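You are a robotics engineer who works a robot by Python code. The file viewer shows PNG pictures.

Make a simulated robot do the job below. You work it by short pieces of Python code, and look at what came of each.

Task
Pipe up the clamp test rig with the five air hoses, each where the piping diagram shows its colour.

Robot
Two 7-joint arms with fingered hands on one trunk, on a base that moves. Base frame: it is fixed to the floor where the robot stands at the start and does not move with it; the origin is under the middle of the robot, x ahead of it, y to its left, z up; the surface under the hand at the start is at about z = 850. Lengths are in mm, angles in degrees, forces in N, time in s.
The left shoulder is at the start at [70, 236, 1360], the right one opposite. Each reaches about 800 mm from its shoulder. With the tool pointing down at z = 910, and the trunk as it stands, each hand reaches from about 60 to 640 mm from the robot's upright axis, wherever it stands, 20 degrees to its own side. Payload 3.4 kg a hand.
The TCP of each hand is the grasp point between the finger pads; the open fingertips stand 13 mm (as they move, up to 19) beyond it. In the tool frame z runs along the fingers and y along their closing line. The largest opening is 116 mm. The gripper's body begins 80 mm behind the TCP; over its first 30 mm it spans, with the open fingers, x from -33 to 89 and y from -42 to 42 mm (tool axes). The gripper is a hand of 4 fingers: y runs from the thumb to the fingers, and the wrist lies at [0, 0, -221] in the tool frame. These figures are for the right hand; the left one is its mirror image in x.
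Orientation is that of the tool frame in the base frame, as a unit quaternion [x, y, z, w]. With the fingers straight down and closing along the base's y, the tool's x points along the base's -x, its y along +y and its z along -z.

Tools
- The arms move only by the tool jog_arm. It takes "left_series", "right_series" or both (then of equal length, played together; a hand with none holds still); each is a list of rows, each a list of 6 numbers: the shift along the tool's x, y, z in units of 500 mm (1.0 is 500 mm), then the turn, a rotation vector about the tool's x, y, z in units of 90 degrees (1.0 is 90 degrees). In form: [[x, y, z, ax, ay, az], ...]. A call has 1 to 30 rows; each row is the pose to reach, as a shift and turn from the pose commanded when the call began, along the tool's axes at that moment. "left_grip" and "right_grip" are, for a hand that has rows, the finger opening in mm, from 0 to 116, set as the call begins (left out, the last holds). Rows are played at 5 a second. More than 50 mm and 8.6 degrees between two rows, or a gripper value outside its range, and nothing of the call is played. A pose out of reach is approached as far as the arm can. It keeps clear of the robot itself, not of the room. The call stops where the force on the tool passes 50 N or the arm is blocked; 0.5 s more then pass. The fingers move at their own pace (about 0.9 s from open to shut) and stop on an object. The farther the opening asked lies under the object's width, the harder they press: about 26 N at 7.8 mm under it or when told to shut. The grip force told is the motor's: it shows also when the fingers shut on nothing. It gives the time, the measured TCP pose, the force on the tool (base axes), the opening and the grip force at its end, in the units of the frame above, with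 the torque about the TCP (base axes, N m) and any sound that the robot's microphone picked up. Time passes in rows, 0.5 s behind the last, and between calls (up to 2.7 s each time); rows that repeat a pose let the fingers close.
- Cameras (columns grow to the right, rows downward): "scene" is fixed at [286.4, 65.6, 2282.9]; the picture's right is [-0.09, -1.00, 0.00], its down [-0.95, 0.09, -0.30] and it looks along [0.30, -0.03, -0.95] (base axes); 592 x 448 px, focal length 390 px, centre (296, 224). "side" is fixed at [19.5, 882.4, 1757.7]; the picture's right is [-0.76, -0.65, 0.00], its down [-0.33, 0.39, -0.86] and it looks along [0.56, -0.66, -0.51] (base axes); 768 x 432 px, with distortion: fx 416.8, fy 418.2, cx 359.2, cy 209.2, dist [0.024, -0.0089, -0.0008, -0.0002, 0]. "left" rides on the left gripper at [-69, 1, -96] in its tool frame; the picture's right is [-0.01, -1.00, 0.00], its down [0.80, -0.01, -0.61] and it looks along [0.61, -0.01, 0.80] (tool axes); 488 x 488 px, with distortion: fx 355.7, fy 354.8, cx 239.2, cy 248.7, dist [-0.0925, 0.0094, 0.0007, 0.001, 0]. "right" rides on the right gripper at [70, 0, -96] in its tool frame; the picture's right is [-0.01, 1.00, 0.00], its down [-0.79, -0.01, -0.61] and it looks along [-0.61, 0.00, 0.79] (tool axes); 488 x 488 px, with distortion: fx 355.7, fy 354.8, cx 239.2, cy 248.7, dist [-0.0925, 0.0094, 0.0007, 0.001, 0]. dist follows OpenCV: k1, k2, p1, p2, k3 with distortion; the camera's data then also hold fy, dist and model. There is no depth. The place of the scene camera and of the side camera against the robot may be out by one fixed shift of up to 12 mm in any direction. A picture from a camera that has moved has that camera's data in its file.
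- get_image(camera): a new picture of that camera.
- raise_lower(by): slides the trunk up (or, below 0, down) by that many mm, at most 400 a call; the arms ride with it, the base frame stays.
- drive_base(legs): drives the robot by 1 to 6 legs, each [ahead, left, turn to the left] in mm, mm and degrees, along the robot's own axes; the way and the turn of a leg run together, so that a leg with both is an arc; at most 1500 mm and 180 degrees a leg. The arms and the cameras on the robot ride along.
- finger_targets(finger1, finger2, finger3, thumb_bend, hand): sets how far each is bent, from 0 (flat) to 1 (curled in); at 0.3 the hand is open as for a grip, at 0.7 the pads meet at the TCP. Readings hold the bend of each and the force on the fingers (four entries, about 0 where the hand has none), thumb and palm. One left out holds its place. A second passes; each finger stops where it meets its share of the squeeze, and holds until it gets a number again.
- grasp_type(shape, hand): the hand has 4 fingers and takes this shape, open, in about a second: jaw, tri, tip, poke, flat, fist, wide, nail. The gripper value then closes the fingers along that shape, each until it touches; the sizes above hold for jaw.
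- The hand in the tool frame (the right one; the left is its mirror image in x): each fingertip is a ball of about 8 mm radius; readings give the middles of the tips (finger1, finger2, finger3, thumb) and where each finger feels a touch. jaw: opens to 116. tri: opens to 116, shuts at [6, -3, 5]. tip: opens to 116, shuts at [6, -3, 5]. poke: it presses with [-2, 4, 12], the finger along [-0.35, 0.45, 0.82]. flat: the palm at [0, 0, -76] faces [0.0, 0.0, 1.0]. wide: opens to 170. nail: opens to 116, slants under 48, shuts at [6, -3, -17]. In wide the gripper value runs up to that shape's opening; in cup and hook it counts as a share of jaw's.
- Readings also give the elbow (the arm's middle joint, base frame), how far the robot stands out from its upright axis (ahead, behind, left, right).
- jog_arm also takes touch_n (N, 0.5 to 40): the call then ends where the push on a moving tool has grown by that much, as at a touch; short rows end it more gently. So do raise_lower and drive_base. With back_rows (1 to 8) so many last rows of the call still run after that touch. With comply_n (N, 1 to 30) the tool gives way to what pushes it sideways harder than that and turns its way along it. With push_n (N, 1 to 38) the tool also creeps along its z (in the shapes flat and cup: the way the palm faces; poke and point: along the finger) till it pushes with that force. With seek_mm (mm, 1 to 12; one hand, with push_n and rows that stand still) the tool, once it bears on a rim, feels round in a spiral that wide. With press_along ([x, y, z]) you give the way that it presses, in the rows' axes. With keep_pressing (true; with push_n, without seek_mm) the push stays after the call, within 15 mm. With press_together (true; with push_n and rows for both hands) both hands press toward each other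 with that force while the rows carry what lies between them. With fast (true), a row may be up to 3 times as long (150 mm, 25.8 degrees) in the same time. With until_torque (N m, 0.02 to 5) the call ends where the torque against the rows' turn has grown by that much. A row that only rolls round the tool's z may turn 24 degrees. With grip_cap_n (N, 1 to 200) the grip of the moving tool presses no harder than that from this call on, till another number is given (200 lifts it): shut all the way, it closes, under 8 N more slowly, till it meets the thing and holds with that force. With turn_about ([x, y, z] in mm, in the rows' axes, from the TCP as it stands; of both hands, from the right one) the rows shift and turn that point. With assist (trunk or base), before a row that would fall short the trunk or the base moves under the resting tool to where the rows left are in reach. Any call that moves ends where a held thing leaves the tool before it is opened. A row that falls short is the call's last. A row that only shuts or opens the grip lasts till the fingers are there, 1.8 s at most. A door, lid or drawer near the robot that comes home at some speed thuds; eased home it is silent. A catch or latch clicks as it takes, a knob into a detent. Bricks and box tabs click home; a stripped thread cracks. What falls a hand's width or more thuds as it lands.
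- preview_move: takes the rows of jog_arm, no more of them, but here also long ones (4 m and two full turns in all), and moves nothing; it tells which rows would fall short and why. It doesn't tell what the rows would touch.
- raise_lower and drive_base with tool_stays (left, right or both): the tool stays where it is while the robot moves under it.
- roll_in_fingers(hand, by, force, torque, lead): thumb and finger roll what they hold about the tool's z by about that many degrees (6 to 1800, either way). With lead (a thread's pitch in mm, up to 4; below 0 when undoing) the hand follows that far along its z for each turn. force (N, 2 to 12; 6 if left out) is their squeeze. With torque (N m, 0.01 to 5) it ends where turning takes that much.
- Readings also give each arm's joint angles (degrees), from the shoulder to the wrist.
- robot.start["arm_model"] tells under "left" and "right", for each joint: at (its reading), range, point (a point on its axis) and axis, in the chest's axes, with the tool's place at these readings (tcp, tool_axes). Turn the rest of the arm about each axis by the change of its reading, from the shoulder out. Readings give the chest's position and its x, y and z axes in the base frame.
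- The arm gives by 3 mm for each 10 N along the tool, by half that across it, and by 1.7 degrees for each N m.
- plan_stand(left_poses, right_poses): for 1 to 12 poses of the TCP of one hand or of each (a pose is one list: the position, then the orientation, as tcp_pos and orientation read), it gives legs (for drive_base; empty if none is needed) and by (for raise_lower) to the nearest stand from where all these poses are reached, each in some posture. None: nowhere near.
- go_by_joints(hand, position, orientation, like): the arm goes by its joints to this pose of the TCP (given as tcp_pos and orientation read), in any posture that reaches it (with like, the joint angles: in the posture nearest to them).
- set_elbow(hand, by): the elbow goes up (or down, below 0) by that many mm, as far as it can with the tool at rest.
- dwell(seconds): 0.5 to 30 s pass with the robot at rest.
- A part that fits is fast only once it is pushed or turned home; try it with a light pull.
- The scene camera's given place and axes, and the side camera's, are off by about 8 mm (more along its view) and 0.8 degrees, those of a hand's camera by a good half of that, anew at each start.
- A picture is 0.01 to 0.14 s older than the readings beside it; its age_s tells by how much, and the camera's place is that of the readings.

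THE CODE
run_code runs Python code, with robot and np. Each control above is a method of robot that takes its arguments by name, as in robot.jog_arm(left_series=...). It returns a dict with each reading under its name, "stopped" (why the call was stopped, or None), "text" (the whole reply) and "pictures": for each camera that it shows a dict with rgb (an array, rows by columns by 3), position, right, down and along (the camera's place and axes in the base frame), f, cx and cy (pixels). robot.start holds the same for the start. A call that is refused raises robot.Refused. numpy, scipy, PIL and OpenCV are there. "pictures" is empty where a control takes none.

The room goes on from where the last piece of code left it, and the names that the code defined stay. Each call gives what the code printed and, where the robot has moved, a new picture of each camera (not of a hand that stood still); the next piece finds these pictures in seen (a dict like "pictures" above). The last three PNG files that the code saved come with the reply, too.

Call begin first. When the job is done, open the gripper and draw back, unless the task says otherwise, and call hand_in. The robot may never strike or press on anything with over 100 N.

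Request:
begin()

```text
The code runs in /workdir/runs/start0.
clock: 0.0
left_tcp_pos: [290.8, 193.6, 1458.5]
left_orientation: [0.001, 1.0, -0.001, -0.001]
left_wrist_force: [-0.4, 0.7, -0.5]
left_torque: [-0.04, -0.01, 0.02]
left_width: 116.0
left_gripper_force: 0.1
left_shape: jaw
left_bend: [0.3, 0.3, 0.3, 0.3]
left_finger forces: [0.0, 0.0, 0.0, 0.0, 0.1, 0.0]
left_fingertips: [[-18.5, 66.0, 4.9], [19.2, 65.1, 5.5], [18.4, -66.8, 5.1], [-19.1, -66.0, 5.2]]
left_joint angles: [-3.1, 137.0, 52.4, 106.6, -28.5, 106.1, -38.7]
left_elbow: [99.6, 407.0, 1572.7]
right_tcp_pos: [439.1, -153.3, 1533.4]
right_orientation: [0.001, 1.0, -0.001, 0.0]
right_wrist_force: [0.6, -0.4, -0.3]
right_torque: [0.01, -0.04, -0.03]
right_width: 115.9
right_gripper_force: 0.1
right_shape: jaw
right_bend: [0.3, 0.3, 0.3, 0.3]
right_finger forces: [0.0, 0.0, 0.0, 0.1, 0.0, 0.1]
right_fingertips: [[19.1, 65.8, 4.7], [-19.2, 66.1, 5.9], [-18.5, -66.2, 4.7], [18.9, -65.9, 5.0]]
right_joint angles: [156.5, 10.2, -136.1, 51.3, -25.8, 115.1, 117.9]
right_elbow: [197.9, -264.9, 1603.7]
trunk travel left (down, up): [-866.0, 74.0]
robot x, y, heading: [-0.6, 1.2, -0.3]
stands out: [488.0, 263.0, 483.0, 340.0]
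chest position: [2.4, 1.3, 1359.7]
chest axes: [[1.0, 0.0, -0.0019], [0.0, 1.0, -0.0005], [0.0019, 0.0005, 1.0]]
at 0 s; pictures: scene, right, left, side
```

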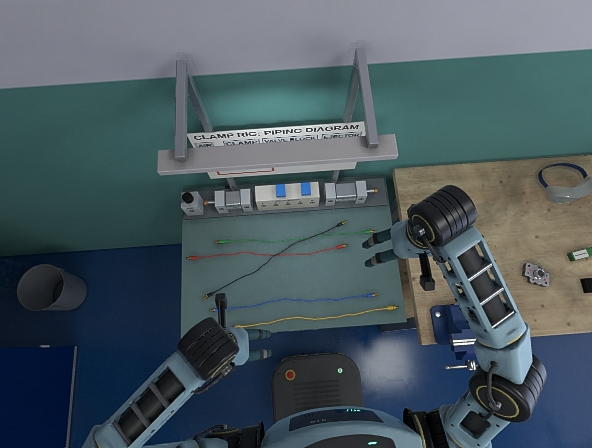

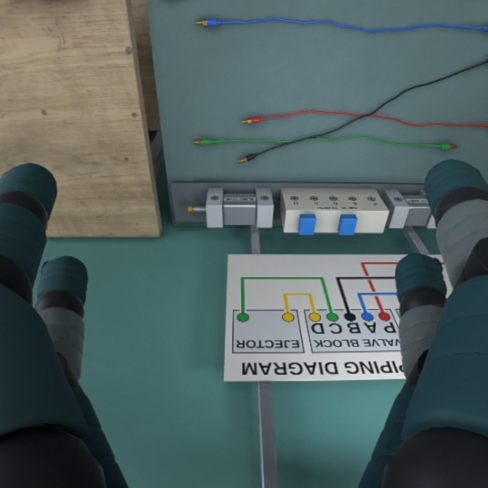

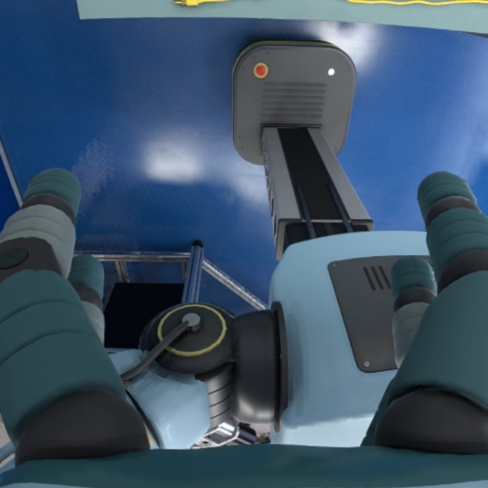

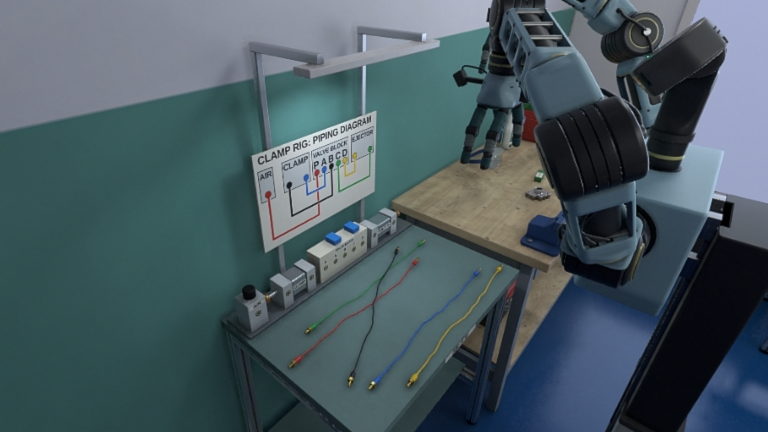

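```python
import numpy as np, cv2, json
from PIL import Image
s=robot.start
for k,v in s.items():
    if k not in('pictures','text'): print(k, v)
for c,p in s['pictures'].items():
    print(c,{k:(v if k!='rgb' else v.shape) for k,v in p.items()})
def save(img,name,scale=1,box=None):
    if isinstance(img,dict): img=img['rgb']
    if box is not None: img=img[box[1]:box[3],box[0]:box[2]]
    img=cv2.resize(img,None,fx=scale,fy=scale,interpolation=cv2.INTER_CUBIC)
    Image.fromarray(img).save(name)
save(s['pictures']['side'],'a.png',4,(210,90,530,430))
save(s['pictures']['scene'],'b.png',4,(150,110,430,350))
save(s['pictures']['right'],'c.png',3,(150,0,488,400))
```

```text
stopped None
clock 0.0
left_tcp_pos [290.8, 193.6, 1458.5]
left_orientation [0.001, 1.0, -0.001, -0.001]
left_wrist_force [-0.4, 0.7, -0.5]
left_torque [-0.04, -0.01, 0.02]
left_width 116.0
left_gripper_force 0.1
left_shape jaw
left_bend [0.3, 0.3, 0.3, 0.3]
left_finger forces [0.0, 0.0, 0.0, 0.0, 0.1, 0.0]
left_fingertips [[-18.5, 66.0, 4.9], [19.2, 65.1, 5.5], [18.4, -66.8, 5.1], [-19.1, -66.0, 5.2]]
left_joint angles [-3.1, 137.0, 52.4, 106.6, -28.5, 106.1, -38.7]
left_elbow [99.6, 407.0, 1572.7]
right_tcp_pos [439.1, -153.3, 1533.4]
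right_orientation [0.001, 1.0, -0.001, 0.0]
right_wrist_force [0.6, -0.4, -0.3]
right_torque [0.01, -0.04, -0.03]
right_width 115.9
right_gripper_force 0.1
right_shape jaw
right_bend [0.3, 0.3, 0.3, 0.3]
right_finger forces [0.0, 0.0, 0.0, 0.1, 0.0, 0.1]
right_fingertips [[19.1, 65.8, 4.7], [-19.2, 66.1, 5.9], [-18.5, -66.2, 4.7], [18.9, -65.9, 5.0]]
right_joint angles [156.5, 10.2, -136.1, 51.3, -25.8, 115.1, 117.9]
right_elbow [197.9, -264.9, 1603.7]
trunk travel left (down, up) [-866.0, 74.0]
robot x, y, heading [-0.6, 1.2, -0.3]
stands out [488.0, 263.0, 483.0, 340.0]
chest position [2.4, 1.3, 1359.7]
chest axes [[1.0, 0.0, -0.0019], [0.0, 1.0, -0.0005], [0.0019, 0.0005, 1.0]]
arm_model {'left': {'at': [-3.08, 137.01, 52.42, 106.57, -28.49, 106.07, -38.71], 'range': [[-66.0, 170.0], [-23.0, 147.0], [-147.0, 147.0], [2.0, 144.0], [-164.0, 164.0], [-115.0, 115.0], [-172.0, 172.0]], 'point': [[67.5, 168.6, 0.3], [67.5, 235.5, 0.3], [70.6, 291.4, 60.3], [96.1, 405.3, 214.7], [160.6, 346.4, 266.0], [284.4, 191.6, 323.4], [284.6, 191.6, 268.4]], 'axis': [[0.0, -1.0, -0.0005], [0.9986, 0.0, -0.052], [-0.038, -0.6816, -0.7308], [0.7699, 0.4463, -0.4563], [-0.5998, 0.7502, -0.2783], [0.7807, 0.6249, 0.0022], [-0.0026, -0.0002, 1.0]], 'slides': [False, False, False, False, False, False, False], 'tcp': [285.0, 191.6, 102.0], 'tool_axes': [[-1.0, 0.0006, -0.0026], [0.0006, 1.0, 0.0002], [0.0026, 0.0002, -1.0]]}, 'right': {'at': [156.47, 10.18, -136.14, 51.34, -25.79, 115.11, 117.87], 'range': [[-66.0, 170.0], [-23.0, 147.0], [-147.0, 147.0], [2.0, 144.0], [-164.0, 164.0], [-115.0, 115.0], [-172.0, 172.0]], 'point': [[67.5, -169.8, 0.1], [67.5, -236.7, 0.1], [99.6, -251.2, 74.2], [194.8, -265.6, 242.1], [268.5, -240.8, 307.1], [433.4, -153.8, 395.5], [433.6, -153.7, 340.5]], 'axis':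 [[0.0, -1.0, -0.0005], [0.9176, 0.0002, -0.3975], [0.3912, -0.1772, 0.9031], [-0.5851, 0.7095, 0.3927], [0.7991, 0.4218, 0.4284], [-0.4666, 0.8845, -0.0005], [0.0041, 0.0016, -1.0]], 'slides': [False, False, False, False, False, False, False], 'tcp': [434.3, -153.4, 174.0], 'tool_axes': [[-1.0, 0.001, -0.0041], [0.001, 1.0, 0.0016], [0.0041, 0.0016, -1.0]]}}
scene {'position': array([ 286.4,   65.6, 2282.9]), 'right': array([-0.0896, -0.996 ,  0.    ]), 'down': array([-0.9508,  0.0855, -0.2978]), 'along': array([ 0.2966, -0.0267, -0.9546]), 'f': 390.3, 'cx': 296.0, 'cy': 224.0, 'age_s': 0.038, 'rgb': (448, 592, 3)}
right {'position': array([ 369.1, -151.5, 1626.8]), 'right': array([0.01  , 0.9999, 0.0012]), 'down': array([ 0.7948, -0.0087,  0.6068]), 'along': array([ 0.6068, -0.0051, -0.7948]), 'f': 355.7, 'cx': 239.2, 'cy': 248.7, 'fy': 354.8, 'dist': array([-0.0925,  0.0094,  0.0007,  0.001 ,  0.    ]), 'model': 'radial', 'age_s': 0.04, 'rgb': (488, 488, 3)}
left {'position': array([ 359.3,  192.9, 1555.9]), 'right': array([ 0.0094, -1.    ,  0.0011]), 'down': array([-0.7947, -0.0069,  0.607 ]), 'along': array([-0.607 , -0.0066, -0.7947]), 'f': 355.7, 'cx': 239.2, 'cy': 248.7, 'fy': 354.8, 'dist': array([-0.0925,  0.0094,  0.0007,  0.001 ,  0.    ]), 'model': 'radial', 'age_s': 0.048, 'rgb': (488, 488, 3)}
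side {'position': array([  19.5,  882.4, 1757.7]), 'right': array([-0.764 , -0.6452,  0.    ]), 'down': array([-0.3278,  0.3882, -0.8613]), 'along': array([ 0.5557, -0.6581, -0.508 ]), 'f': 416.8, 'cx': 359.2, 'cy': 209.2, 'fy': 418.2, 'dist': array([ 0.024 , -0.0089, -0.0008, -0.0002,  0.    ]), 'model': 'radial', 'age_s': 0.033, 'rgb': (432, 768, 3)}
at 0 s; pictures: a.png, b.png, c.png
```

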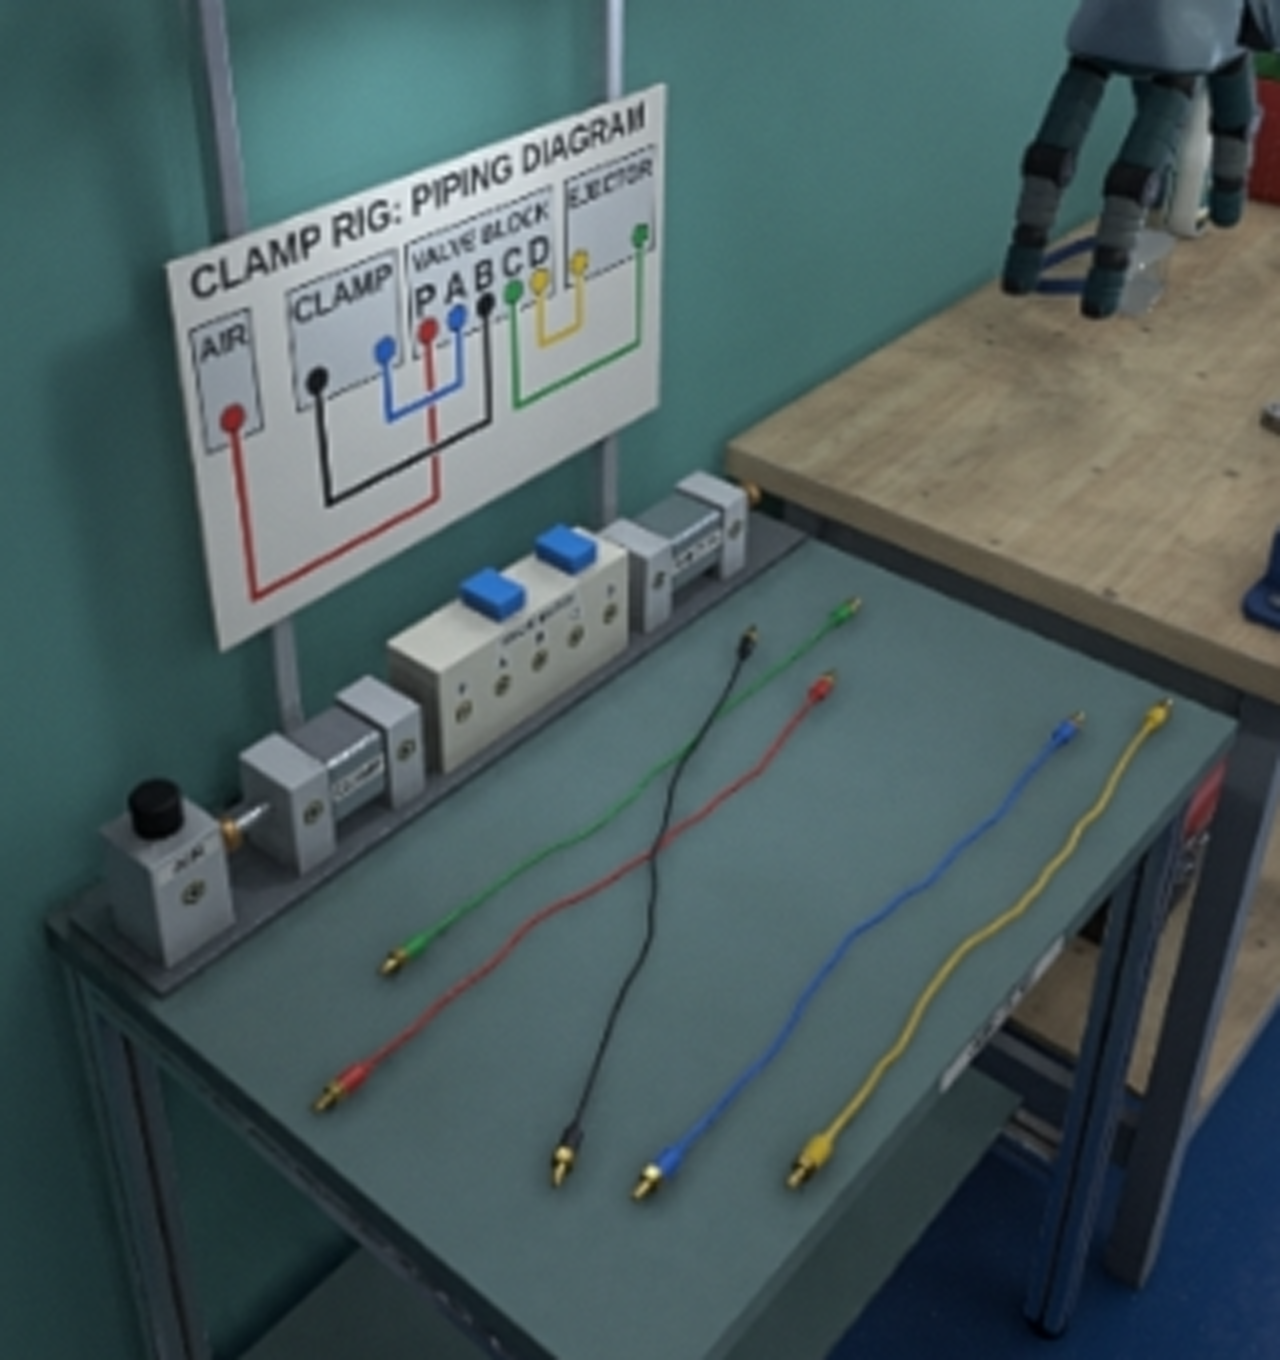

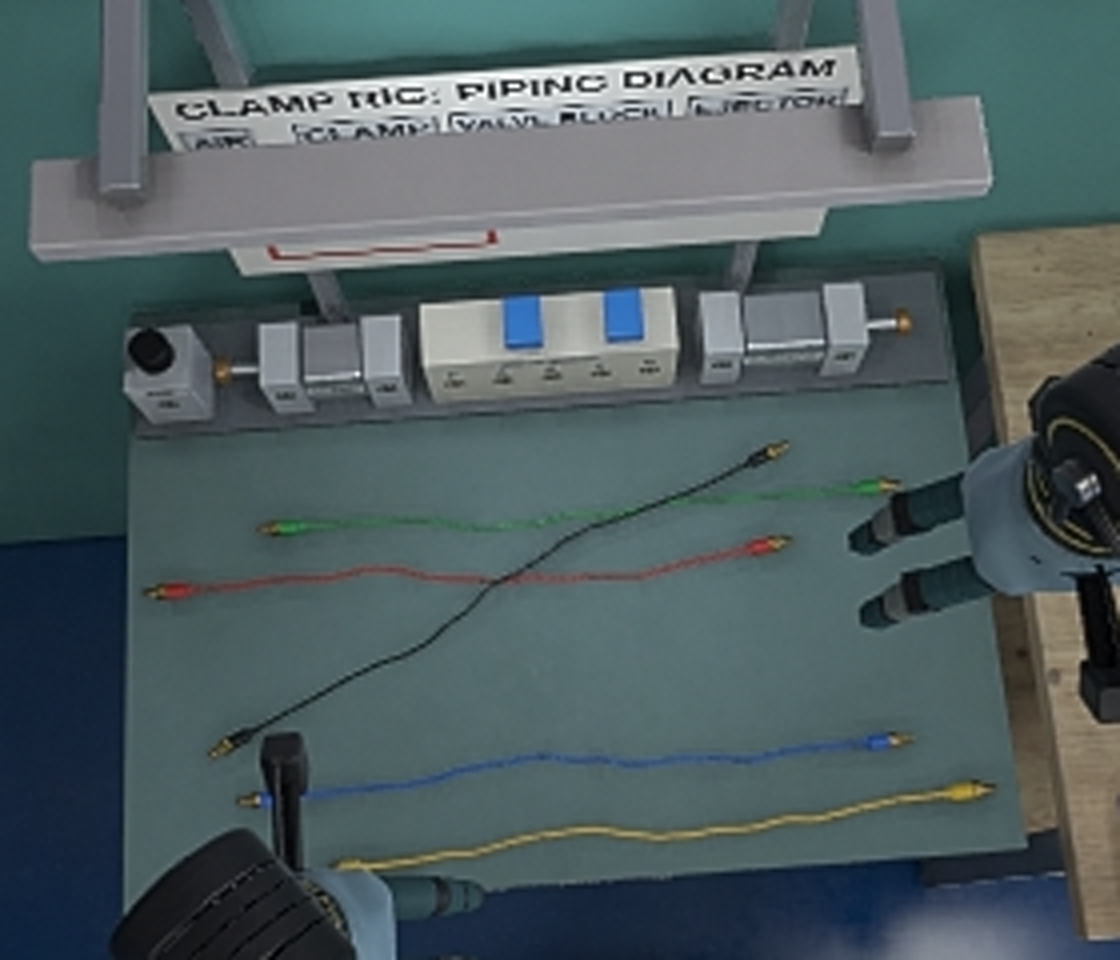

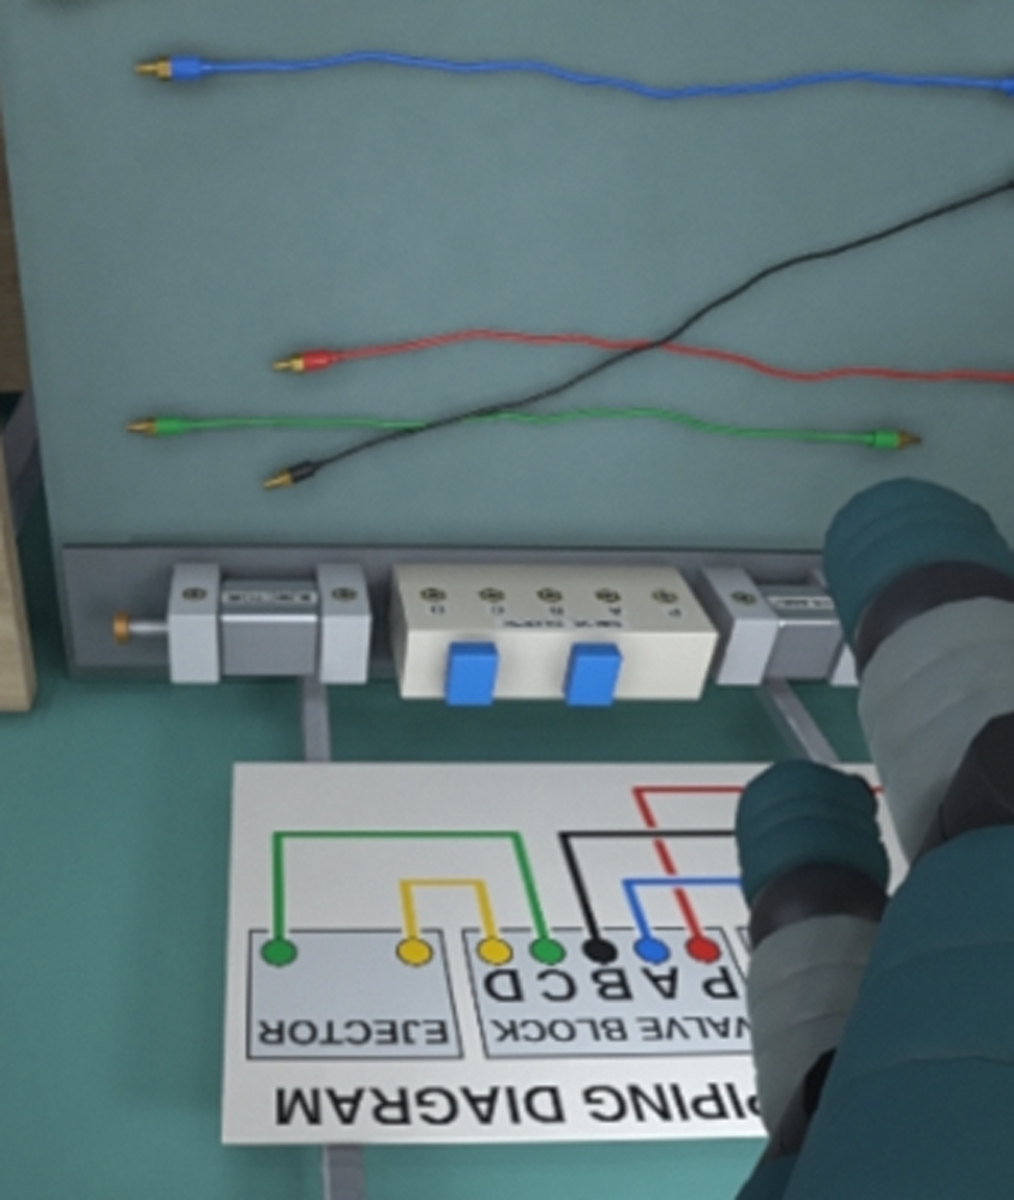

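```python
from scipy.spatial.transform import Rotation as Rot
def K_of(p): return np.array([[p['f'],0,p['cx']],[0,p.get('fy',p['f']),p['cy']],[0,0,1.]])
def D_of(p): return np.array(p.get('dist',np.zeros(5)),float)
def Rc(p): return np.array([p['right'],p['down'],p['along']],float).T
def ray(p,uv):
    n=cv2.undistortPoints(np.array([[uv]],float),K_of(p),D_of(p))[0,0]
    d=Rc(p)@np.array([n[0],n[1],1]); return np.array(p['position'],float),d/np.linalg.norm(d)
def proj(p,X):
    X=np.atleast_2d(np.array(X,float)); Xc=(X-p['position'])@Rc(p)
    return cv2.projectPoints(Xc,np.zeros(3),np.zeros(3),K_of(p),D_of(p))[0][:,0]
def onplane(p,uv,val,ax=2):
    o,d=ray(p,uv); return o+d*(val-o[ax])/d[ax]
def tri(obs):
    A=np.zeros((3,3));b=np.zeros(3);rs=[ray(p,uv) for p,uv in obs]
    for o,d in rs:
        M=np.eye(3)-np.outer(d,d);A+=M;b+=M@o
    X=np.linalg.solve(A,b)
    return X,[round(float(np.linalg.norm(np.cross(X-o,d))),1) for o,d in rs]
np.set_printoptions(precision=1,suppress=True,linewidth=160)
P0=s['pictures']
sd=lambda u,v:(P0['side'],(210+u/4-.375,90+v/4-.375))
sc=lambda u,v:(P0['scene'],(150+u/4-.375,110+v/4-.375))
rt=lambda u,v:(P0['right'],(150+u/3-.33,v/3-.33))
pts={'AIR':[sd(193,890),sc(168,403)],'CL':[sd(314,811),sc(286,396)],'CR':[sd(405,748),sc(387,388),rt(742,598)],
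'P':[sd(463,710),sc(454,382),rt(665,597)],'A':[sd(502,685),sc(503,378),rt(607,596)],'B':[sd(539,660),sc(552,376),rt(549,596)],'C':[sd(575,635),sc(601,373),rt(491,595)],'D':[sd(610,612),sc(649,369),rt(432,595)],
'EL':[sd(659,580),sc(722,365),rt(343,594)],'ER':[sd(735,529),sc(846,356),rt(194,594)],
'greenL':[sd(382,970),sc(258,530),rt(920,440)],'greenR':[sd(860,600),sc(900,484),rt(130,427)],
'redL':[sd(316,1108),sc(145,593)],'redR':[sd(835,673),sc(792,541),rt(274,366)],
'blackL':[sd(558,1185),sc(208,754)],'blackR':[sd(754,627),sc(789,445),rt(264,487)],
'blueL':[sd(636,1197),sc(236,801)],'blueR':[sd(1084,714),sc(914,739),rt(136,69)],
'yelL':[sd(792,1187),sc(332,866)],'yelR':[sd(1171,701),sc(996,788)],
'corner':[sd(1238,722),sc(1027,848)],'plateR':[sd(812,535),sc(948,380),rt(65,546)],'plateL':[sd(162,992),sc(137,436)],
'diagBR':[sd(660,408),sc(822,234),rt(234,763)],'diagTR':[sd(666,85),sc(857,46),rt(222,1142)],'diagBL':[sd(222,650),sc(243,275)]}
for k,o in pts.items(): print(k,*tri(o))
print('lamp',tri([(P0['side'],(307,72)),sc(30,245)]),tri([(P0['side'],(439,42)),sc(992,175)]))
```

```text
AIR [796.6 407.  914.4] [2.7, 2.7]
CL [793.7 297.8 914. ] [2.8, 2.8]
CR [783.2 208.  918.8] [2.5, 10.7, 12.9]
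P [782.2 146.  919.4] [1.6, 11.8, 13.1]
A [782.3 100.7 917.8] [1.4, 12.1, 13.3]
B [781.5  55.6 917.6] [1.7, 11.2, 12.6]
C [780.3  10.4 918.5] [2.1, 11.1, 13.0]
D [779.9 -34.8 918.4] [1.7, 11.3, 12.8]
EL [ 779.  -102.7  917. ] [2.0, 10.8, 12.6]
ER [ 778.5 -217.8  915.4] [2.2, 11.2, 13.1]
greenL [672.5 341.6 865.7] [1.8, 11.2, 12.3]
greenR [ 664.1 -262.1  863.7] [0.8, 11.5, 12.2]
redL [632.3 445.2 855.1] [2.9, 2.9]
redR [ 619.5 -153.8  863.5] [1.6, 10.2, 11.2]
blackL [475.9 388.2 856.5] [5.2, 5.2]
blackR [ 713.2 -162.6  863.8] [1.9, 10.4, 11.9]
blueL [432.4 364.1 857.9] [4.5, 4.5]
blueR [ 426.5 -238.3  868.1] [1.4, 10.6, 10.0]
yelL [369.8 284.1 839.1] [4.0, 4.0]
yelR [ 384.4 -314.2  857.1] [2.7, 2.7]
corner [ 331.2 -334.9  848.8] [1.9, 1.9]
plateR [ 761.2 -323.1  865.5] [2.0, 12.9, 13.4]
plateL [786.4 450.8 857.8] [3.2, 3.2]
diagBR [ 850.4 -187.7 1032.2] [2.1, 11.6, 12.8]
diagTR [ 850.9 -179.  1334.4] [6.8, 10.6, 8.0]
diagBL [ 863.3  310.5 1035.9] [2.7, 2.7]
lamp (array([ 639.4,  309. , 1574.2]), [2.2, 2.2]) (array([ 634.2, -173.9, 1571.6]), [3.9, 3.9])
at 0 s; pictures: none, as the robot has not moved
```

```python
save(P0['scene'],'a.png',4,(170,290,450,448))
save(P0['side'],'b.png',3,(200,250,768,432))
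print('estop',tri([(P0['scene'],(290,375)),(P0['left'],(260,70))]))
print('led',tri([(P0['scene'],(340,370)),(P0['left'],(331,71))]))
X,_=tri([(P0['scene'],(290,375)),(P0['left'],(260,70))])
for z in (150,200,250,300): print(z,onplane(P0['left'],(295,41),z),onplane(P0['scene'],(316,353),z))
print('bench edge',onplane(P0['left'],(80,19),850),onplane(P0['left'],(450,30),850))
def Rtool(yaw,tilt,hand='right'):
    # yaw: heading of plug axis; tilt: lean of tool z from straight down toward heading; camera behind
    R0=np.array([[-1,0,0],[0,1,0],[0,0,-1.]]) if hand=='right' else np.array([[1,0,0],[0,-1,0],[0,0,-1.]])
    return Rot.from_euler('z',yaw,degrees=True).as_matrix()@Rot.from_euler('y',-tilt,degrees=True).as_matrix()@R0
def pose(p,R): return [float(x) for x in p]+[float(x) for x in Rot.from_matrix(R).as_quat()]
for tilt in (15,30,45):
    print(tilt,Rtool(0,tilt)[:,2])
    for y in (-218,10,146):
        r=robot.plan_stand(right_poses=[pose([770,y,915],Rtool(0,tilt))]); print(y,r['text'][:300])
```

```text
estop (array([153.3, 114.7, 350. ]), [12.1, 12.1])
led (array([ 144.7, -128.3,  266.9]), [13.8, 13.8])
150 [210.8  -6.1 150. ] [241.3 -34.6 150. ]
200 [216.1   0.9 200. ] [242.4 -32.3 200. ]
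250 [221.4   8.  250. ] [243.5 -29.9 250. ]
300 [226.7  15.1 300. ] [244.5 -27.6 300. ]
bench edge [323.1 469.7 850. ] [ 316.2 -184.   850. ]
15 [ 0.3  0.  -1. ]
-218 legs: [[225.0, 0.0, 0.0]]
by: -100.0
10 legs: [[300.0, 75.0, 0.0]]
by: 0.0
146 legs: [[300.0, 150.0, 0.0]]
by: -100.0
30 [ 0.5  0.  -0.9]
-218 legs: [[150.0, 0.0, 0.0]]
by: -100.0
10 legs: [[225.0, 150.0, 0.0]]
by: 0.0
146 legs: [[225.0, 150.0, 0.0]]
by: -100.0
45 [ 0.7  0.  -0.7]
-218 legs: [[150.0, 0.0, 0.0]]
by: -100.0
10 legs: [[225.0, 75.0, 0.0]]
by: 0.0
146 legs: [[225.0, 150.0, 0.0]]
by: -100.0
at 0 s; pictures: scene, side, a.png, b.png
```

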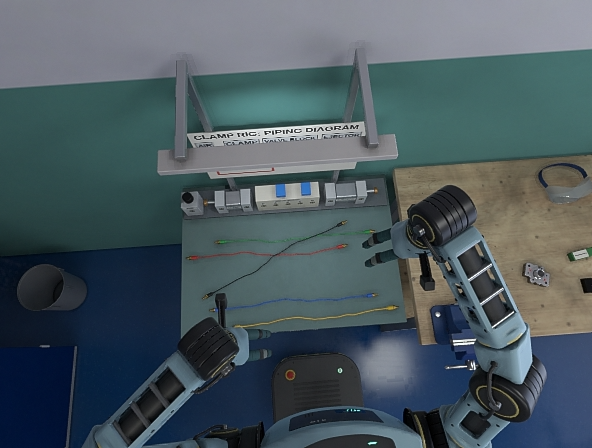

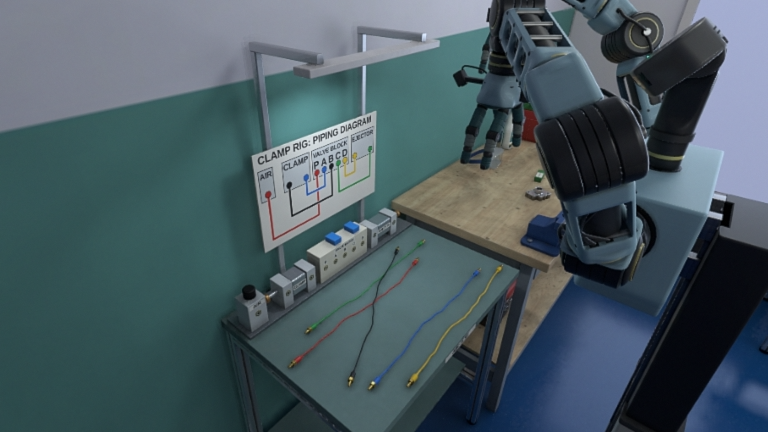

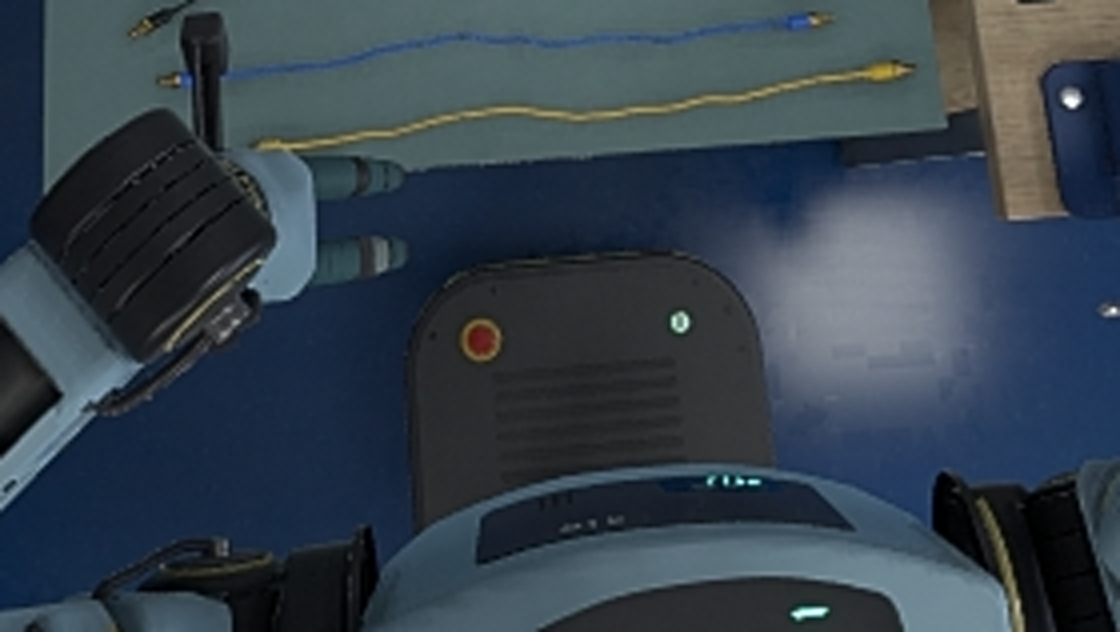

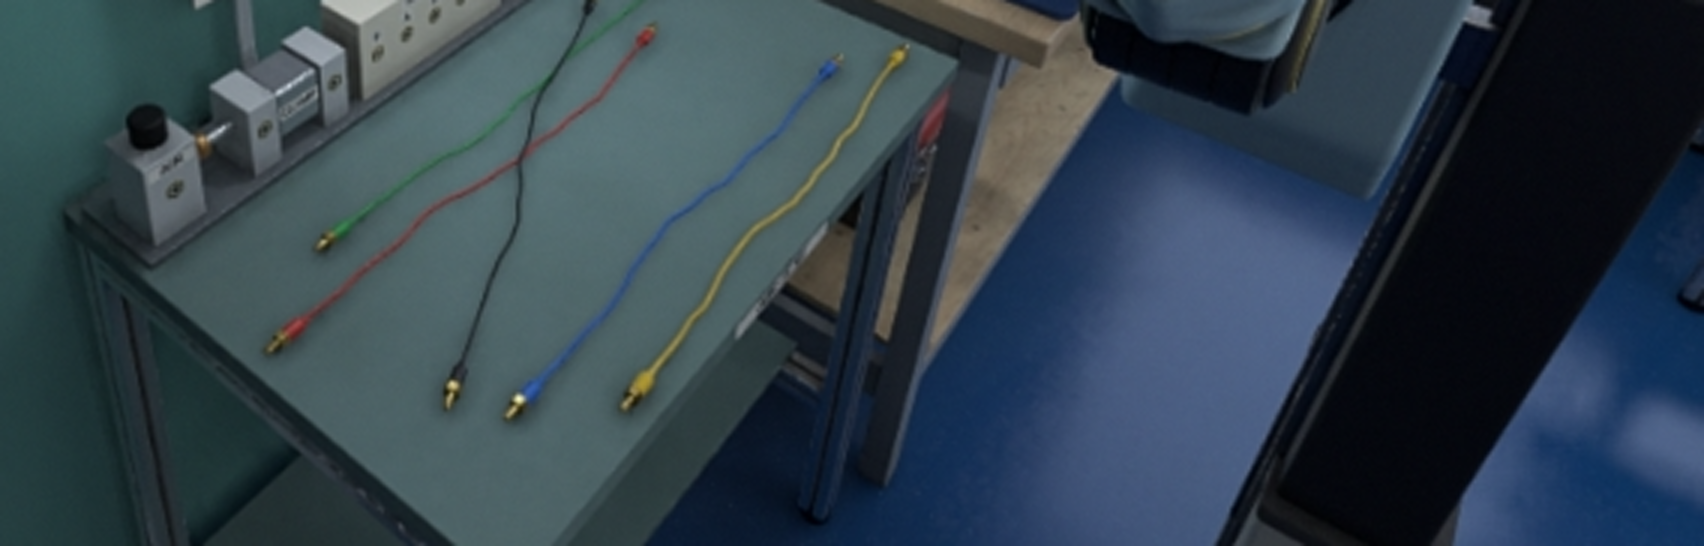

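```python
from scipy.optimize import least_squares
AM=s['arm_model']
def fk(hand,q,allpts=False):
    m=AM[hand];R=np.eye(3);t=np.zeros(3);pts=[]
    for i in range(7):
        p=np.array(m['point'][i]);a=np.array(m['axis'][i]);a=a/np.linalg.norm(a)
        pts.append(R@p+t)
        Ri=Rot.from_rotvec(a*np.radians(q[i]-m['at'][i])).as_matrix()
        t=t+R@(p-Ri@p);R=R@Ri
    P=R@np.array(m['tcp'])+t;RR=R@np.array(m['tool_axes']).T
    return (P,RR,pts) if allpts else (P,RR)
def ik(hand,p,R,chest,q0=None,tries=6,margin=6):
    m=AM[hand];rg=np.array(m['range']);lo=rg[:,0]+margin;hi=rg[:,1]-margin
    p=np.array(p,float)-chest;best=None;rng=np.random.default_rng(0)
    nat=np.array([30,35,0,70,0,0,0.]);w=np.array([.3,1,.5,.3,.3,.5,.2])*.01
    for k in range(tries):
        x0=np.clip(q0 if (k==0 and q0 is not None) else (nat if k<=1 else nat+rng.normal(0,50,7)),lo+1,hi-1)
        ref=nat if q0 is None else np.array(q0)
        def f(q):
            P,RR=fk(hand,q);return np.r_[P-p,Rot.from_matrix(RR@R.T).as_rotvec()*300,w*(q-ref)]
        r=least_squares(f,x0,bounds=(lo,hi),max_nfev=60)
        if best is None or r.cost<best.cost: best=r
        if q0 is not None and np.linalg.norm(r.fun[:6])<1: break
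    return best.x,np.linalg.norm(best.fun[:6])
import time
t=time.time()
for bx in (100,150):
  for cz in (1160,1260):
    ch=np.array([bx+2,60,cz])
    print('base',bx,cz)
    for tilt in (30,45):
        out=[]
        for hand,y in (('right',-218),('right',-35),('right',56),('left',101),('left',407)):
            q,e=ik(hand,[775,y,915],Rtool(0,tilt,hand),ch,tries=2);out.append((y,round(e),round(q[3])))
        print(tilt,out)
print(time.time()-t)
```

```text
base 100 1160
30 [(-218, 0, 73), (-35, 0, 65), (56, 0, 49), (101, 0, 57), (407, 0, 68)]
45 [(-218, 0, 87), (-35, 0, 80), (56, 0, 67), (101, 0, 73), (407, 0, 83)]
base 100 1260
30 [(-218, 0, 64), (-35, 0, 56), (56, 0, 35), (101, 0, 46), (407, 0, 59)]
45 [(-218, 0, 77), (-35, 0, 70), (56, 0, 54), (101, 0, 62), (407, 0, 72)]
base 150 1160
30 [(-218, 0, 90), (-35, 0, 83), (56, 0, 70), (101, 0, 77), (407, 0, 86)]
45 [(-218, 0, 101), (-35, 0, 95), (56, 0, 83), (101, 0, 89), (407, 0, 98)]
base 150 1260
30 [(-218, 0, 82), (-35, 0, 76), (56, 0, 62), (101, 0, 69), (407, 0, 78)]
45 [(-218, 0, 92), (-35, 0, 85), (56, 0, 73), (101, 0, 79), (407, 0, 88)]
10.606026649475098
at 0 s; pictures: none, as the robot has not moved
```

```python
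ST={'r':s}
def upd(r):
    ST['r']={**ST['r'],**r};return r
def cur(hand):
    r=ST['r'];return np.array(r[hand+'_tcp_pos'],float),Rot.from_quat(r[hand+'_orientation']).as_matrix()
def brief(hand,r=None):
    r=r or ST['r']
    print(hand,'t',r['clock'],'p',r[hand+'_tcp_pos'],'F',r[hand+'_wrist_force'],'T',r[hand+'_torque'],'w',r[hand+'_width'],'g',r[hand+'_gripper_force'],'stop',r.get('stopped'),{k:v for k,v in r.items() if 'sound' in k or 'heard' in k})
def rows_to(p0,R0,way,step=40,astep=7.5):
    rows=[];pa,Ra=p0,R0
    for pb,Rb in way:
        pb=np.array(pb,float);rv=Rot.from_matrix(Ra.T@Rb).as_rotvec()
        n=max(1,int(np.ceil(np.linalg.norm(pb-pa)/step)),int(np.ceil(np.degrees(np.linalg.norm(rv))/astep)))
        for i in range(1,n+1):
            rows.append((pa+(pb-pa)*i/n,Ra@Rot.from_rotvec(rv*i/n).as_matrix()))
        pa,Ra=pb,Rb
    return rows
def rel(p0,R0,rows):
    return [[float(x) for x in np.r_[R0.T@(p-p0)/500,Rot.from_matrix(R0.T@R).as_rotvec()/(np.pi/2)]] for p,R in rows]
def move(hand,way,step=40,astep=7.5,grip=None,quiet=False,**kw):
    p0,R0=cur(hand);rows=rows_to(p0,R0,way,step,astep)
    while rows:
        ch,rows=rows[:30],rows[30:]
        a={hand+'_series':rel(p0,R0,ch)}
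        if grip is not None:a[hand+'_grip']=grip
        r=upd(robot.jog_arm(**a,**kw))
        if r['stopped']: break
        p0,R0=cur(hand)
    p,R=cur(hand)
    if not quiet:
        brief(hand,r);print('   err',p-np.array(way[-1][0]),round(np.degrees(Rot.from_matrix(R.T@way[-1][1]).magnitude()),1),'q',r[hand+'_joint angles'])
    return r
def preview(hand,way):
    p0,R0=cur(hand);rows=rows_to(p0,R0,way,80,15)
    print(robot.preview_move(**{hand+'_series':rel(p0,R0,rows)})['text'][:700])
r=upd(robot.raise_lower(by=-130));print(r['text'])
r=move('right',[([340,-200,1250],Rtool(0,0))]);print(r['text'])
ch=np.array(r['chest position'])
for hand,p in (('right',[330,-220,1100]),('left',[330,260,1100])):
    print(hand,ik(hand,p,Rtool(0,15,hand),ch))
```

```text
clock: 2.3
left_tcp_pos: [291.3, 192.7, 1330.7]
left_orientation: [0.001, 1.0, -0.001, -0.001]
left_wrist_force: [0.6, 0.3, -0.3]
left_torque: [0.02, -0.01, 0.0]
left_width: 116.0
left_gripper_force: 0.0
left_shape: jaw
left_bend: [0.3, 0.3, 0.3, 0.3]
left_finger forces: [0.0, 0.1, 0.0, 0.1, 0.1, 0.0]
left_fingertips: [[-18.5, 66.0, 4.9], [19.2, 65.1, 5.5], [18.4, -66.8, 5.1], [-19.1, -66.0, 5.2]]
left_joint angles: [-3.2, 137.0, 52.4, 106.6, -28.5, 106.0, -38.7]
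left_elbow: [100.2, 406.6, 1444.2]
right_tcp_pos: [440.2, -152.6, 1402.5]
right_orientation: [0.001, 1.0, -0.001, 0.0]
right_wrist_force: [0.4, -0.7, 0.1]
right_torque: [-0.02, 0.0, 0.02]
right_width: 115.9
right_gripper_force: 0.1
right_shape: jaw
right_bend: [0.3, 0.3, 0.3, 0.3]
right_finger forces: [0.0, 0.0, 0.0, 0.1, 0.0, 0.0]
right_fingertips: [[19.1, 65.8, 4.7], [-19.2, 66.1, 5.9], [-18.5, -66.2, 4.7], [18.9, -65.9, 5.0]]
right_joint angles: [156.4, 10.3, -135.9, 51.4, -26.0, 115.1, 118.0]
right_elbow: [200.1, -263.4, 1472.8]
trunk travel left (down, up): [-736.0, 204.0]
robot x, y, heading: [-0.6, 1.2, -0.3]
stands out: [488.0, 263.0, 483.0, 341.0]
chest position: [2.3, 0.9, 1230.6]
chest axes: [[1.0, 0.0, -0.0018], [0.0, 1.0, -0.0005], [0.0018, 0.0005, 1.0]]
right t 4.5 p [336.1, -200.4, 1250.5] F [-0.8, -0.8, 1.0] T [-0.02, -0.01, -0.01] w 115.9 g 0.1 stop None {}
   err [-3.9 -0.4  0.5] 0.1 q [157.6, 51.7, -118.8, 114.6, -43.9, 99.9, 146.5]
clock: 4.5
left_tcp_pos: [290.6, 192.7, 1330.6]
left_orientation: [0.001, 1.0, -0.001, -0.001]
left_wrist_force: [0.7, -0.7, -0.4]
left_torque: [0.0, 0.01, 0.01]
left_width: 116.0
left_gripper_force: 0.1
left_shape: jaw
left_bend: [0.3, 0.3, 0.3, 0.3]
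left_finger forces: [0.1, 0.0, 0.0, 0.0, 0.0, 0.0]
left_fingertips: [[-18.5, 66.0, 4.9], [19.2, 65.1, 5.5], [18.4, -66.8, 5.1], [-19.1, -66.0, 5.2]]
left_joint angles: [-3.2, 137.1, 52.4, 106.3, -28.5, 106.1, -38.9]
left_elbow: [98.2, 403.0, 1445.3]
right_tcp_pos: [336.1, -200.4, 1250.5]
right_orientation: [0.001, 1.0, 0.0, 0.0]
right_wrist_force: [-0.8, -0.8, 1.0]
right_torque: [-0.02, -0.01, -0.01]
right_width: 115.9
right_gripper_force: 0.1
right_shape: jaw
right_bend: [0.3, 0.3, 0.3, 0.3]
right_finger forces: [0.0, 0.1, 0.0, 0.1, 0.1, 0.0]
right_fingertips: [[19.1, 65.8, 4.7], [-19.2, 66.1, 5.9], [-18.5, -66.2, 4.7], [18.9, -65.9, 5.0]]
right_joint angles: [157.6, 51.7, -118.8, 114.6, -43.9, 99.9, 146.5]
right_elbow: [158.1, -433.6, 1397.7]
right joints allow a turn about the tool's z of: [30.0, -330.0]
trunk travel left (down, up): [-736.0, 204.0]
robot x, y, heading: [-0.6, 1.2, -0.3]
stands out: [386.0, 263.0, 481.0, 508.0]
chest position: [1.6, -0.8, 1228.2]
chest axes: [[1.0, 0.0, -0.0016], [0.0, 1.0, 0.0001], [0.0016, -0.0001, 1.0]]
right (array([-60. , 109.6,  81.9, 138. , 101.2, -92.1, -22.7]), np.float64(32.48728994679947))
left (array([  52.5,   72.9,  -27.6,  138. ,   92.5, -109. ,  -31.8]), np.float64(31.93478292755379))
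at 4 s; pictures: scene, right, left, side
```

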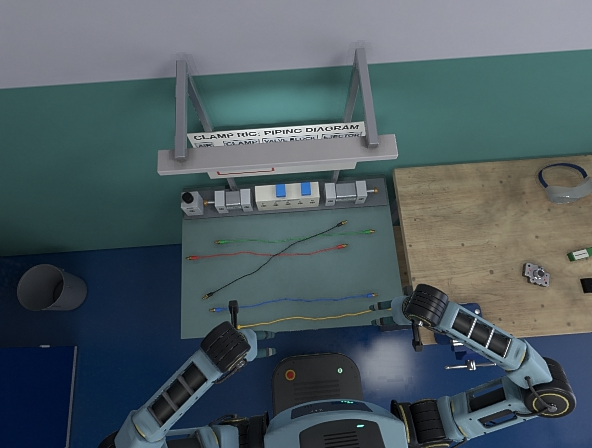

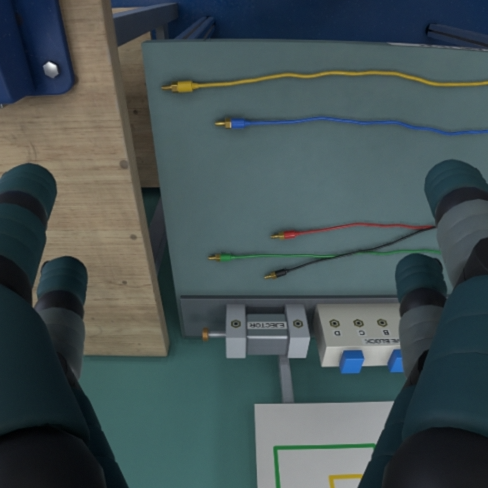

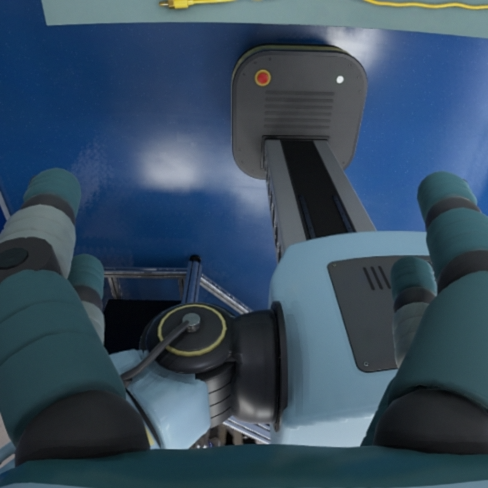

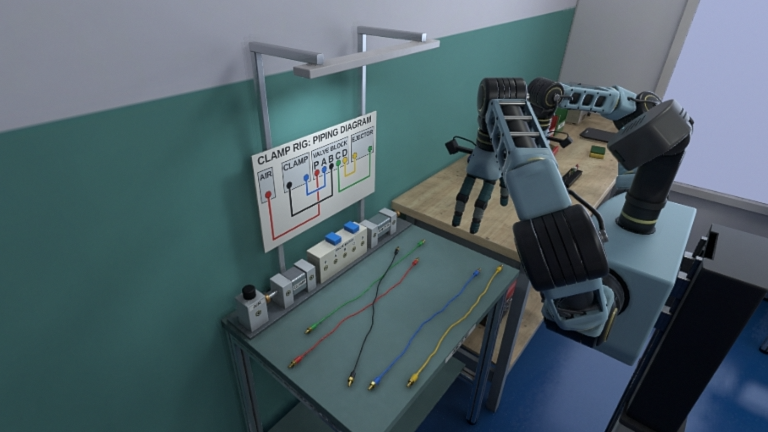

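```python
ch=np.array([102,60,1290.])
np.set_printoptions(precision=0)
for hand in ('right','left'):
    sg=1 if hand=='left' else -1
    tests=[('port',[770,60+sg*280,915],0),('port',[770,60,915],0),('mid',[560,60+sg*200,1000],0),
      ('own near',[390,60+sg*300,860],sg*90),('own far',[660,60+sg*300,860],sg*90),('cross near',[390,60-sg*250,860],-sg*90),('cross far',[660,60-sg*250,860],-sg*90)]
    for n,p,yaw in tests:
        q,e=ik(hand,p,Rtool(yaw,25,hand),ch,tries=3)
        print(hand,n,q,round(e),fk(hand,q,True)[2][3]+ch)
np.set_printoptions(precision=1)
```

```text
right port [ 51.  27. -45.  55.  41. -64. -73.] 0 [ 379. -281. 1145.]
right port [ 70. -17. -88.  13.  62. -53. -51.] 5 [ 409.  -69. 1207.]
right mid [ 27.  48. -39. 126.  37. -92. -38.] 0 [ 278. -368. 1125.]
right own near [ -19.   20.  -15.  125.  -11. -109.   18.] 0 [ 110. -265. 1037.]
right own far [ 42.  14. -35.  53.   8. -94.  18.] 0 [ 369. -224. 1107.]
right cross near [ 50. -14. -97.  70.  52. -57. -90.] 0 [ 365.  -81. 1122.]
right cross far [ 63. -17. -90.  33. -95.  46.  46.] 88 [ 395.  -69. 1175.]
left port [ 50.  26. -44.  55.  41. -64. -73.] 0 [ 379.  398. 1144.]
left port [  71.  -17.  -89.   13. -117.   52.  128.] 5 [ 409.  188. 1207.]
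left mid [ 29.  50. -42. 126.  38. -91. -37.] 0 [ 281.  492. 1133.]
left own near [ -19.   21.  -16.  125.  -10. -109.   19.] 0 [ 112.  389. 1038.]
left own far [ 42.  14. -35.  53.   8. -94.  18.] 0 [ 369.  344. 1107.]
left cross near [ 51. -14. -97.  70.  53. -56. -90.] 0 [ 367.  201. 1124.]
left cross far [ 63. -17. -90.  33. -95.  46.  46.] 87 [ 395.  188. 1175.]
at 4 s; pictures: none, as the robot has not moved
```

```python
r=upd(robot.raise_lower(by=100))
ch=np.array(r['chest position'])
tgt=[430,-250,1130];R=Rtool(0,15,'right')
q,e=ik('right',tgt,R,ch,tries=3);print(q,e,fk('right',q,True)[2][3]+ch)
q0=np.array(r['right_joint angles'])
for u in np.linspace(0,1,9):
    P,RR,pts=fk('right',q0+(q-q0)*u,True);print(round(u,2),P+ch,pts[3]+ch,pts[5]+ch)
```

```text
[  35.9   54.2  -26.6  128.4   62.3 -109.   -41.4] 0.0008325103105583781 [ 190.4 -451.7 1205.9]
0.0 [ 334.  -201.7 1350.9] [ 154.6 -437.3 1497.6] [ 333.4 -201.9 1572.4]
0.12 [ 325.2  -67.7 1353.1] [ 192.1 -436.9 1473.3] [ 348.2 -183.7 1540.4]
0.25 [ 322.9   23.7 1415.8] [ 222.1 -437.1 1440.5] [ 358.2 -173.4 1510.5]
0.38 [ 366.4   50.4 1492.7] [ 243.  -438.1 1401.6] [ 365.3 -170.8 1482.7]
0.5 [ 453.5   18.6 1523.3] [ 253.4 -439.7 1359. ] [ 370.8 -175.6 1456.1]
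0.62 [ 541.5  -47.4 1473.2] [ 252.9 -442.  1315.4] [ 375.1 -187.  1429.6]
0.75 [ 578.1 -121.6 1356.5] [ 241.6 -444.8 1273.6] [ 377.6 -204.  1402.1]
0.88 [ 536.3 -189.2 1223.7] [ 220.3 -448.1 1236.3] [ 377.2 -225.5 1373.4]
1.0 [ 430. -250. 1130.] [ 190.4 -451.7 1205.9] [ 372.6 -250.  1343.9]
at 6 s; pictures: scene, right, left, side
```

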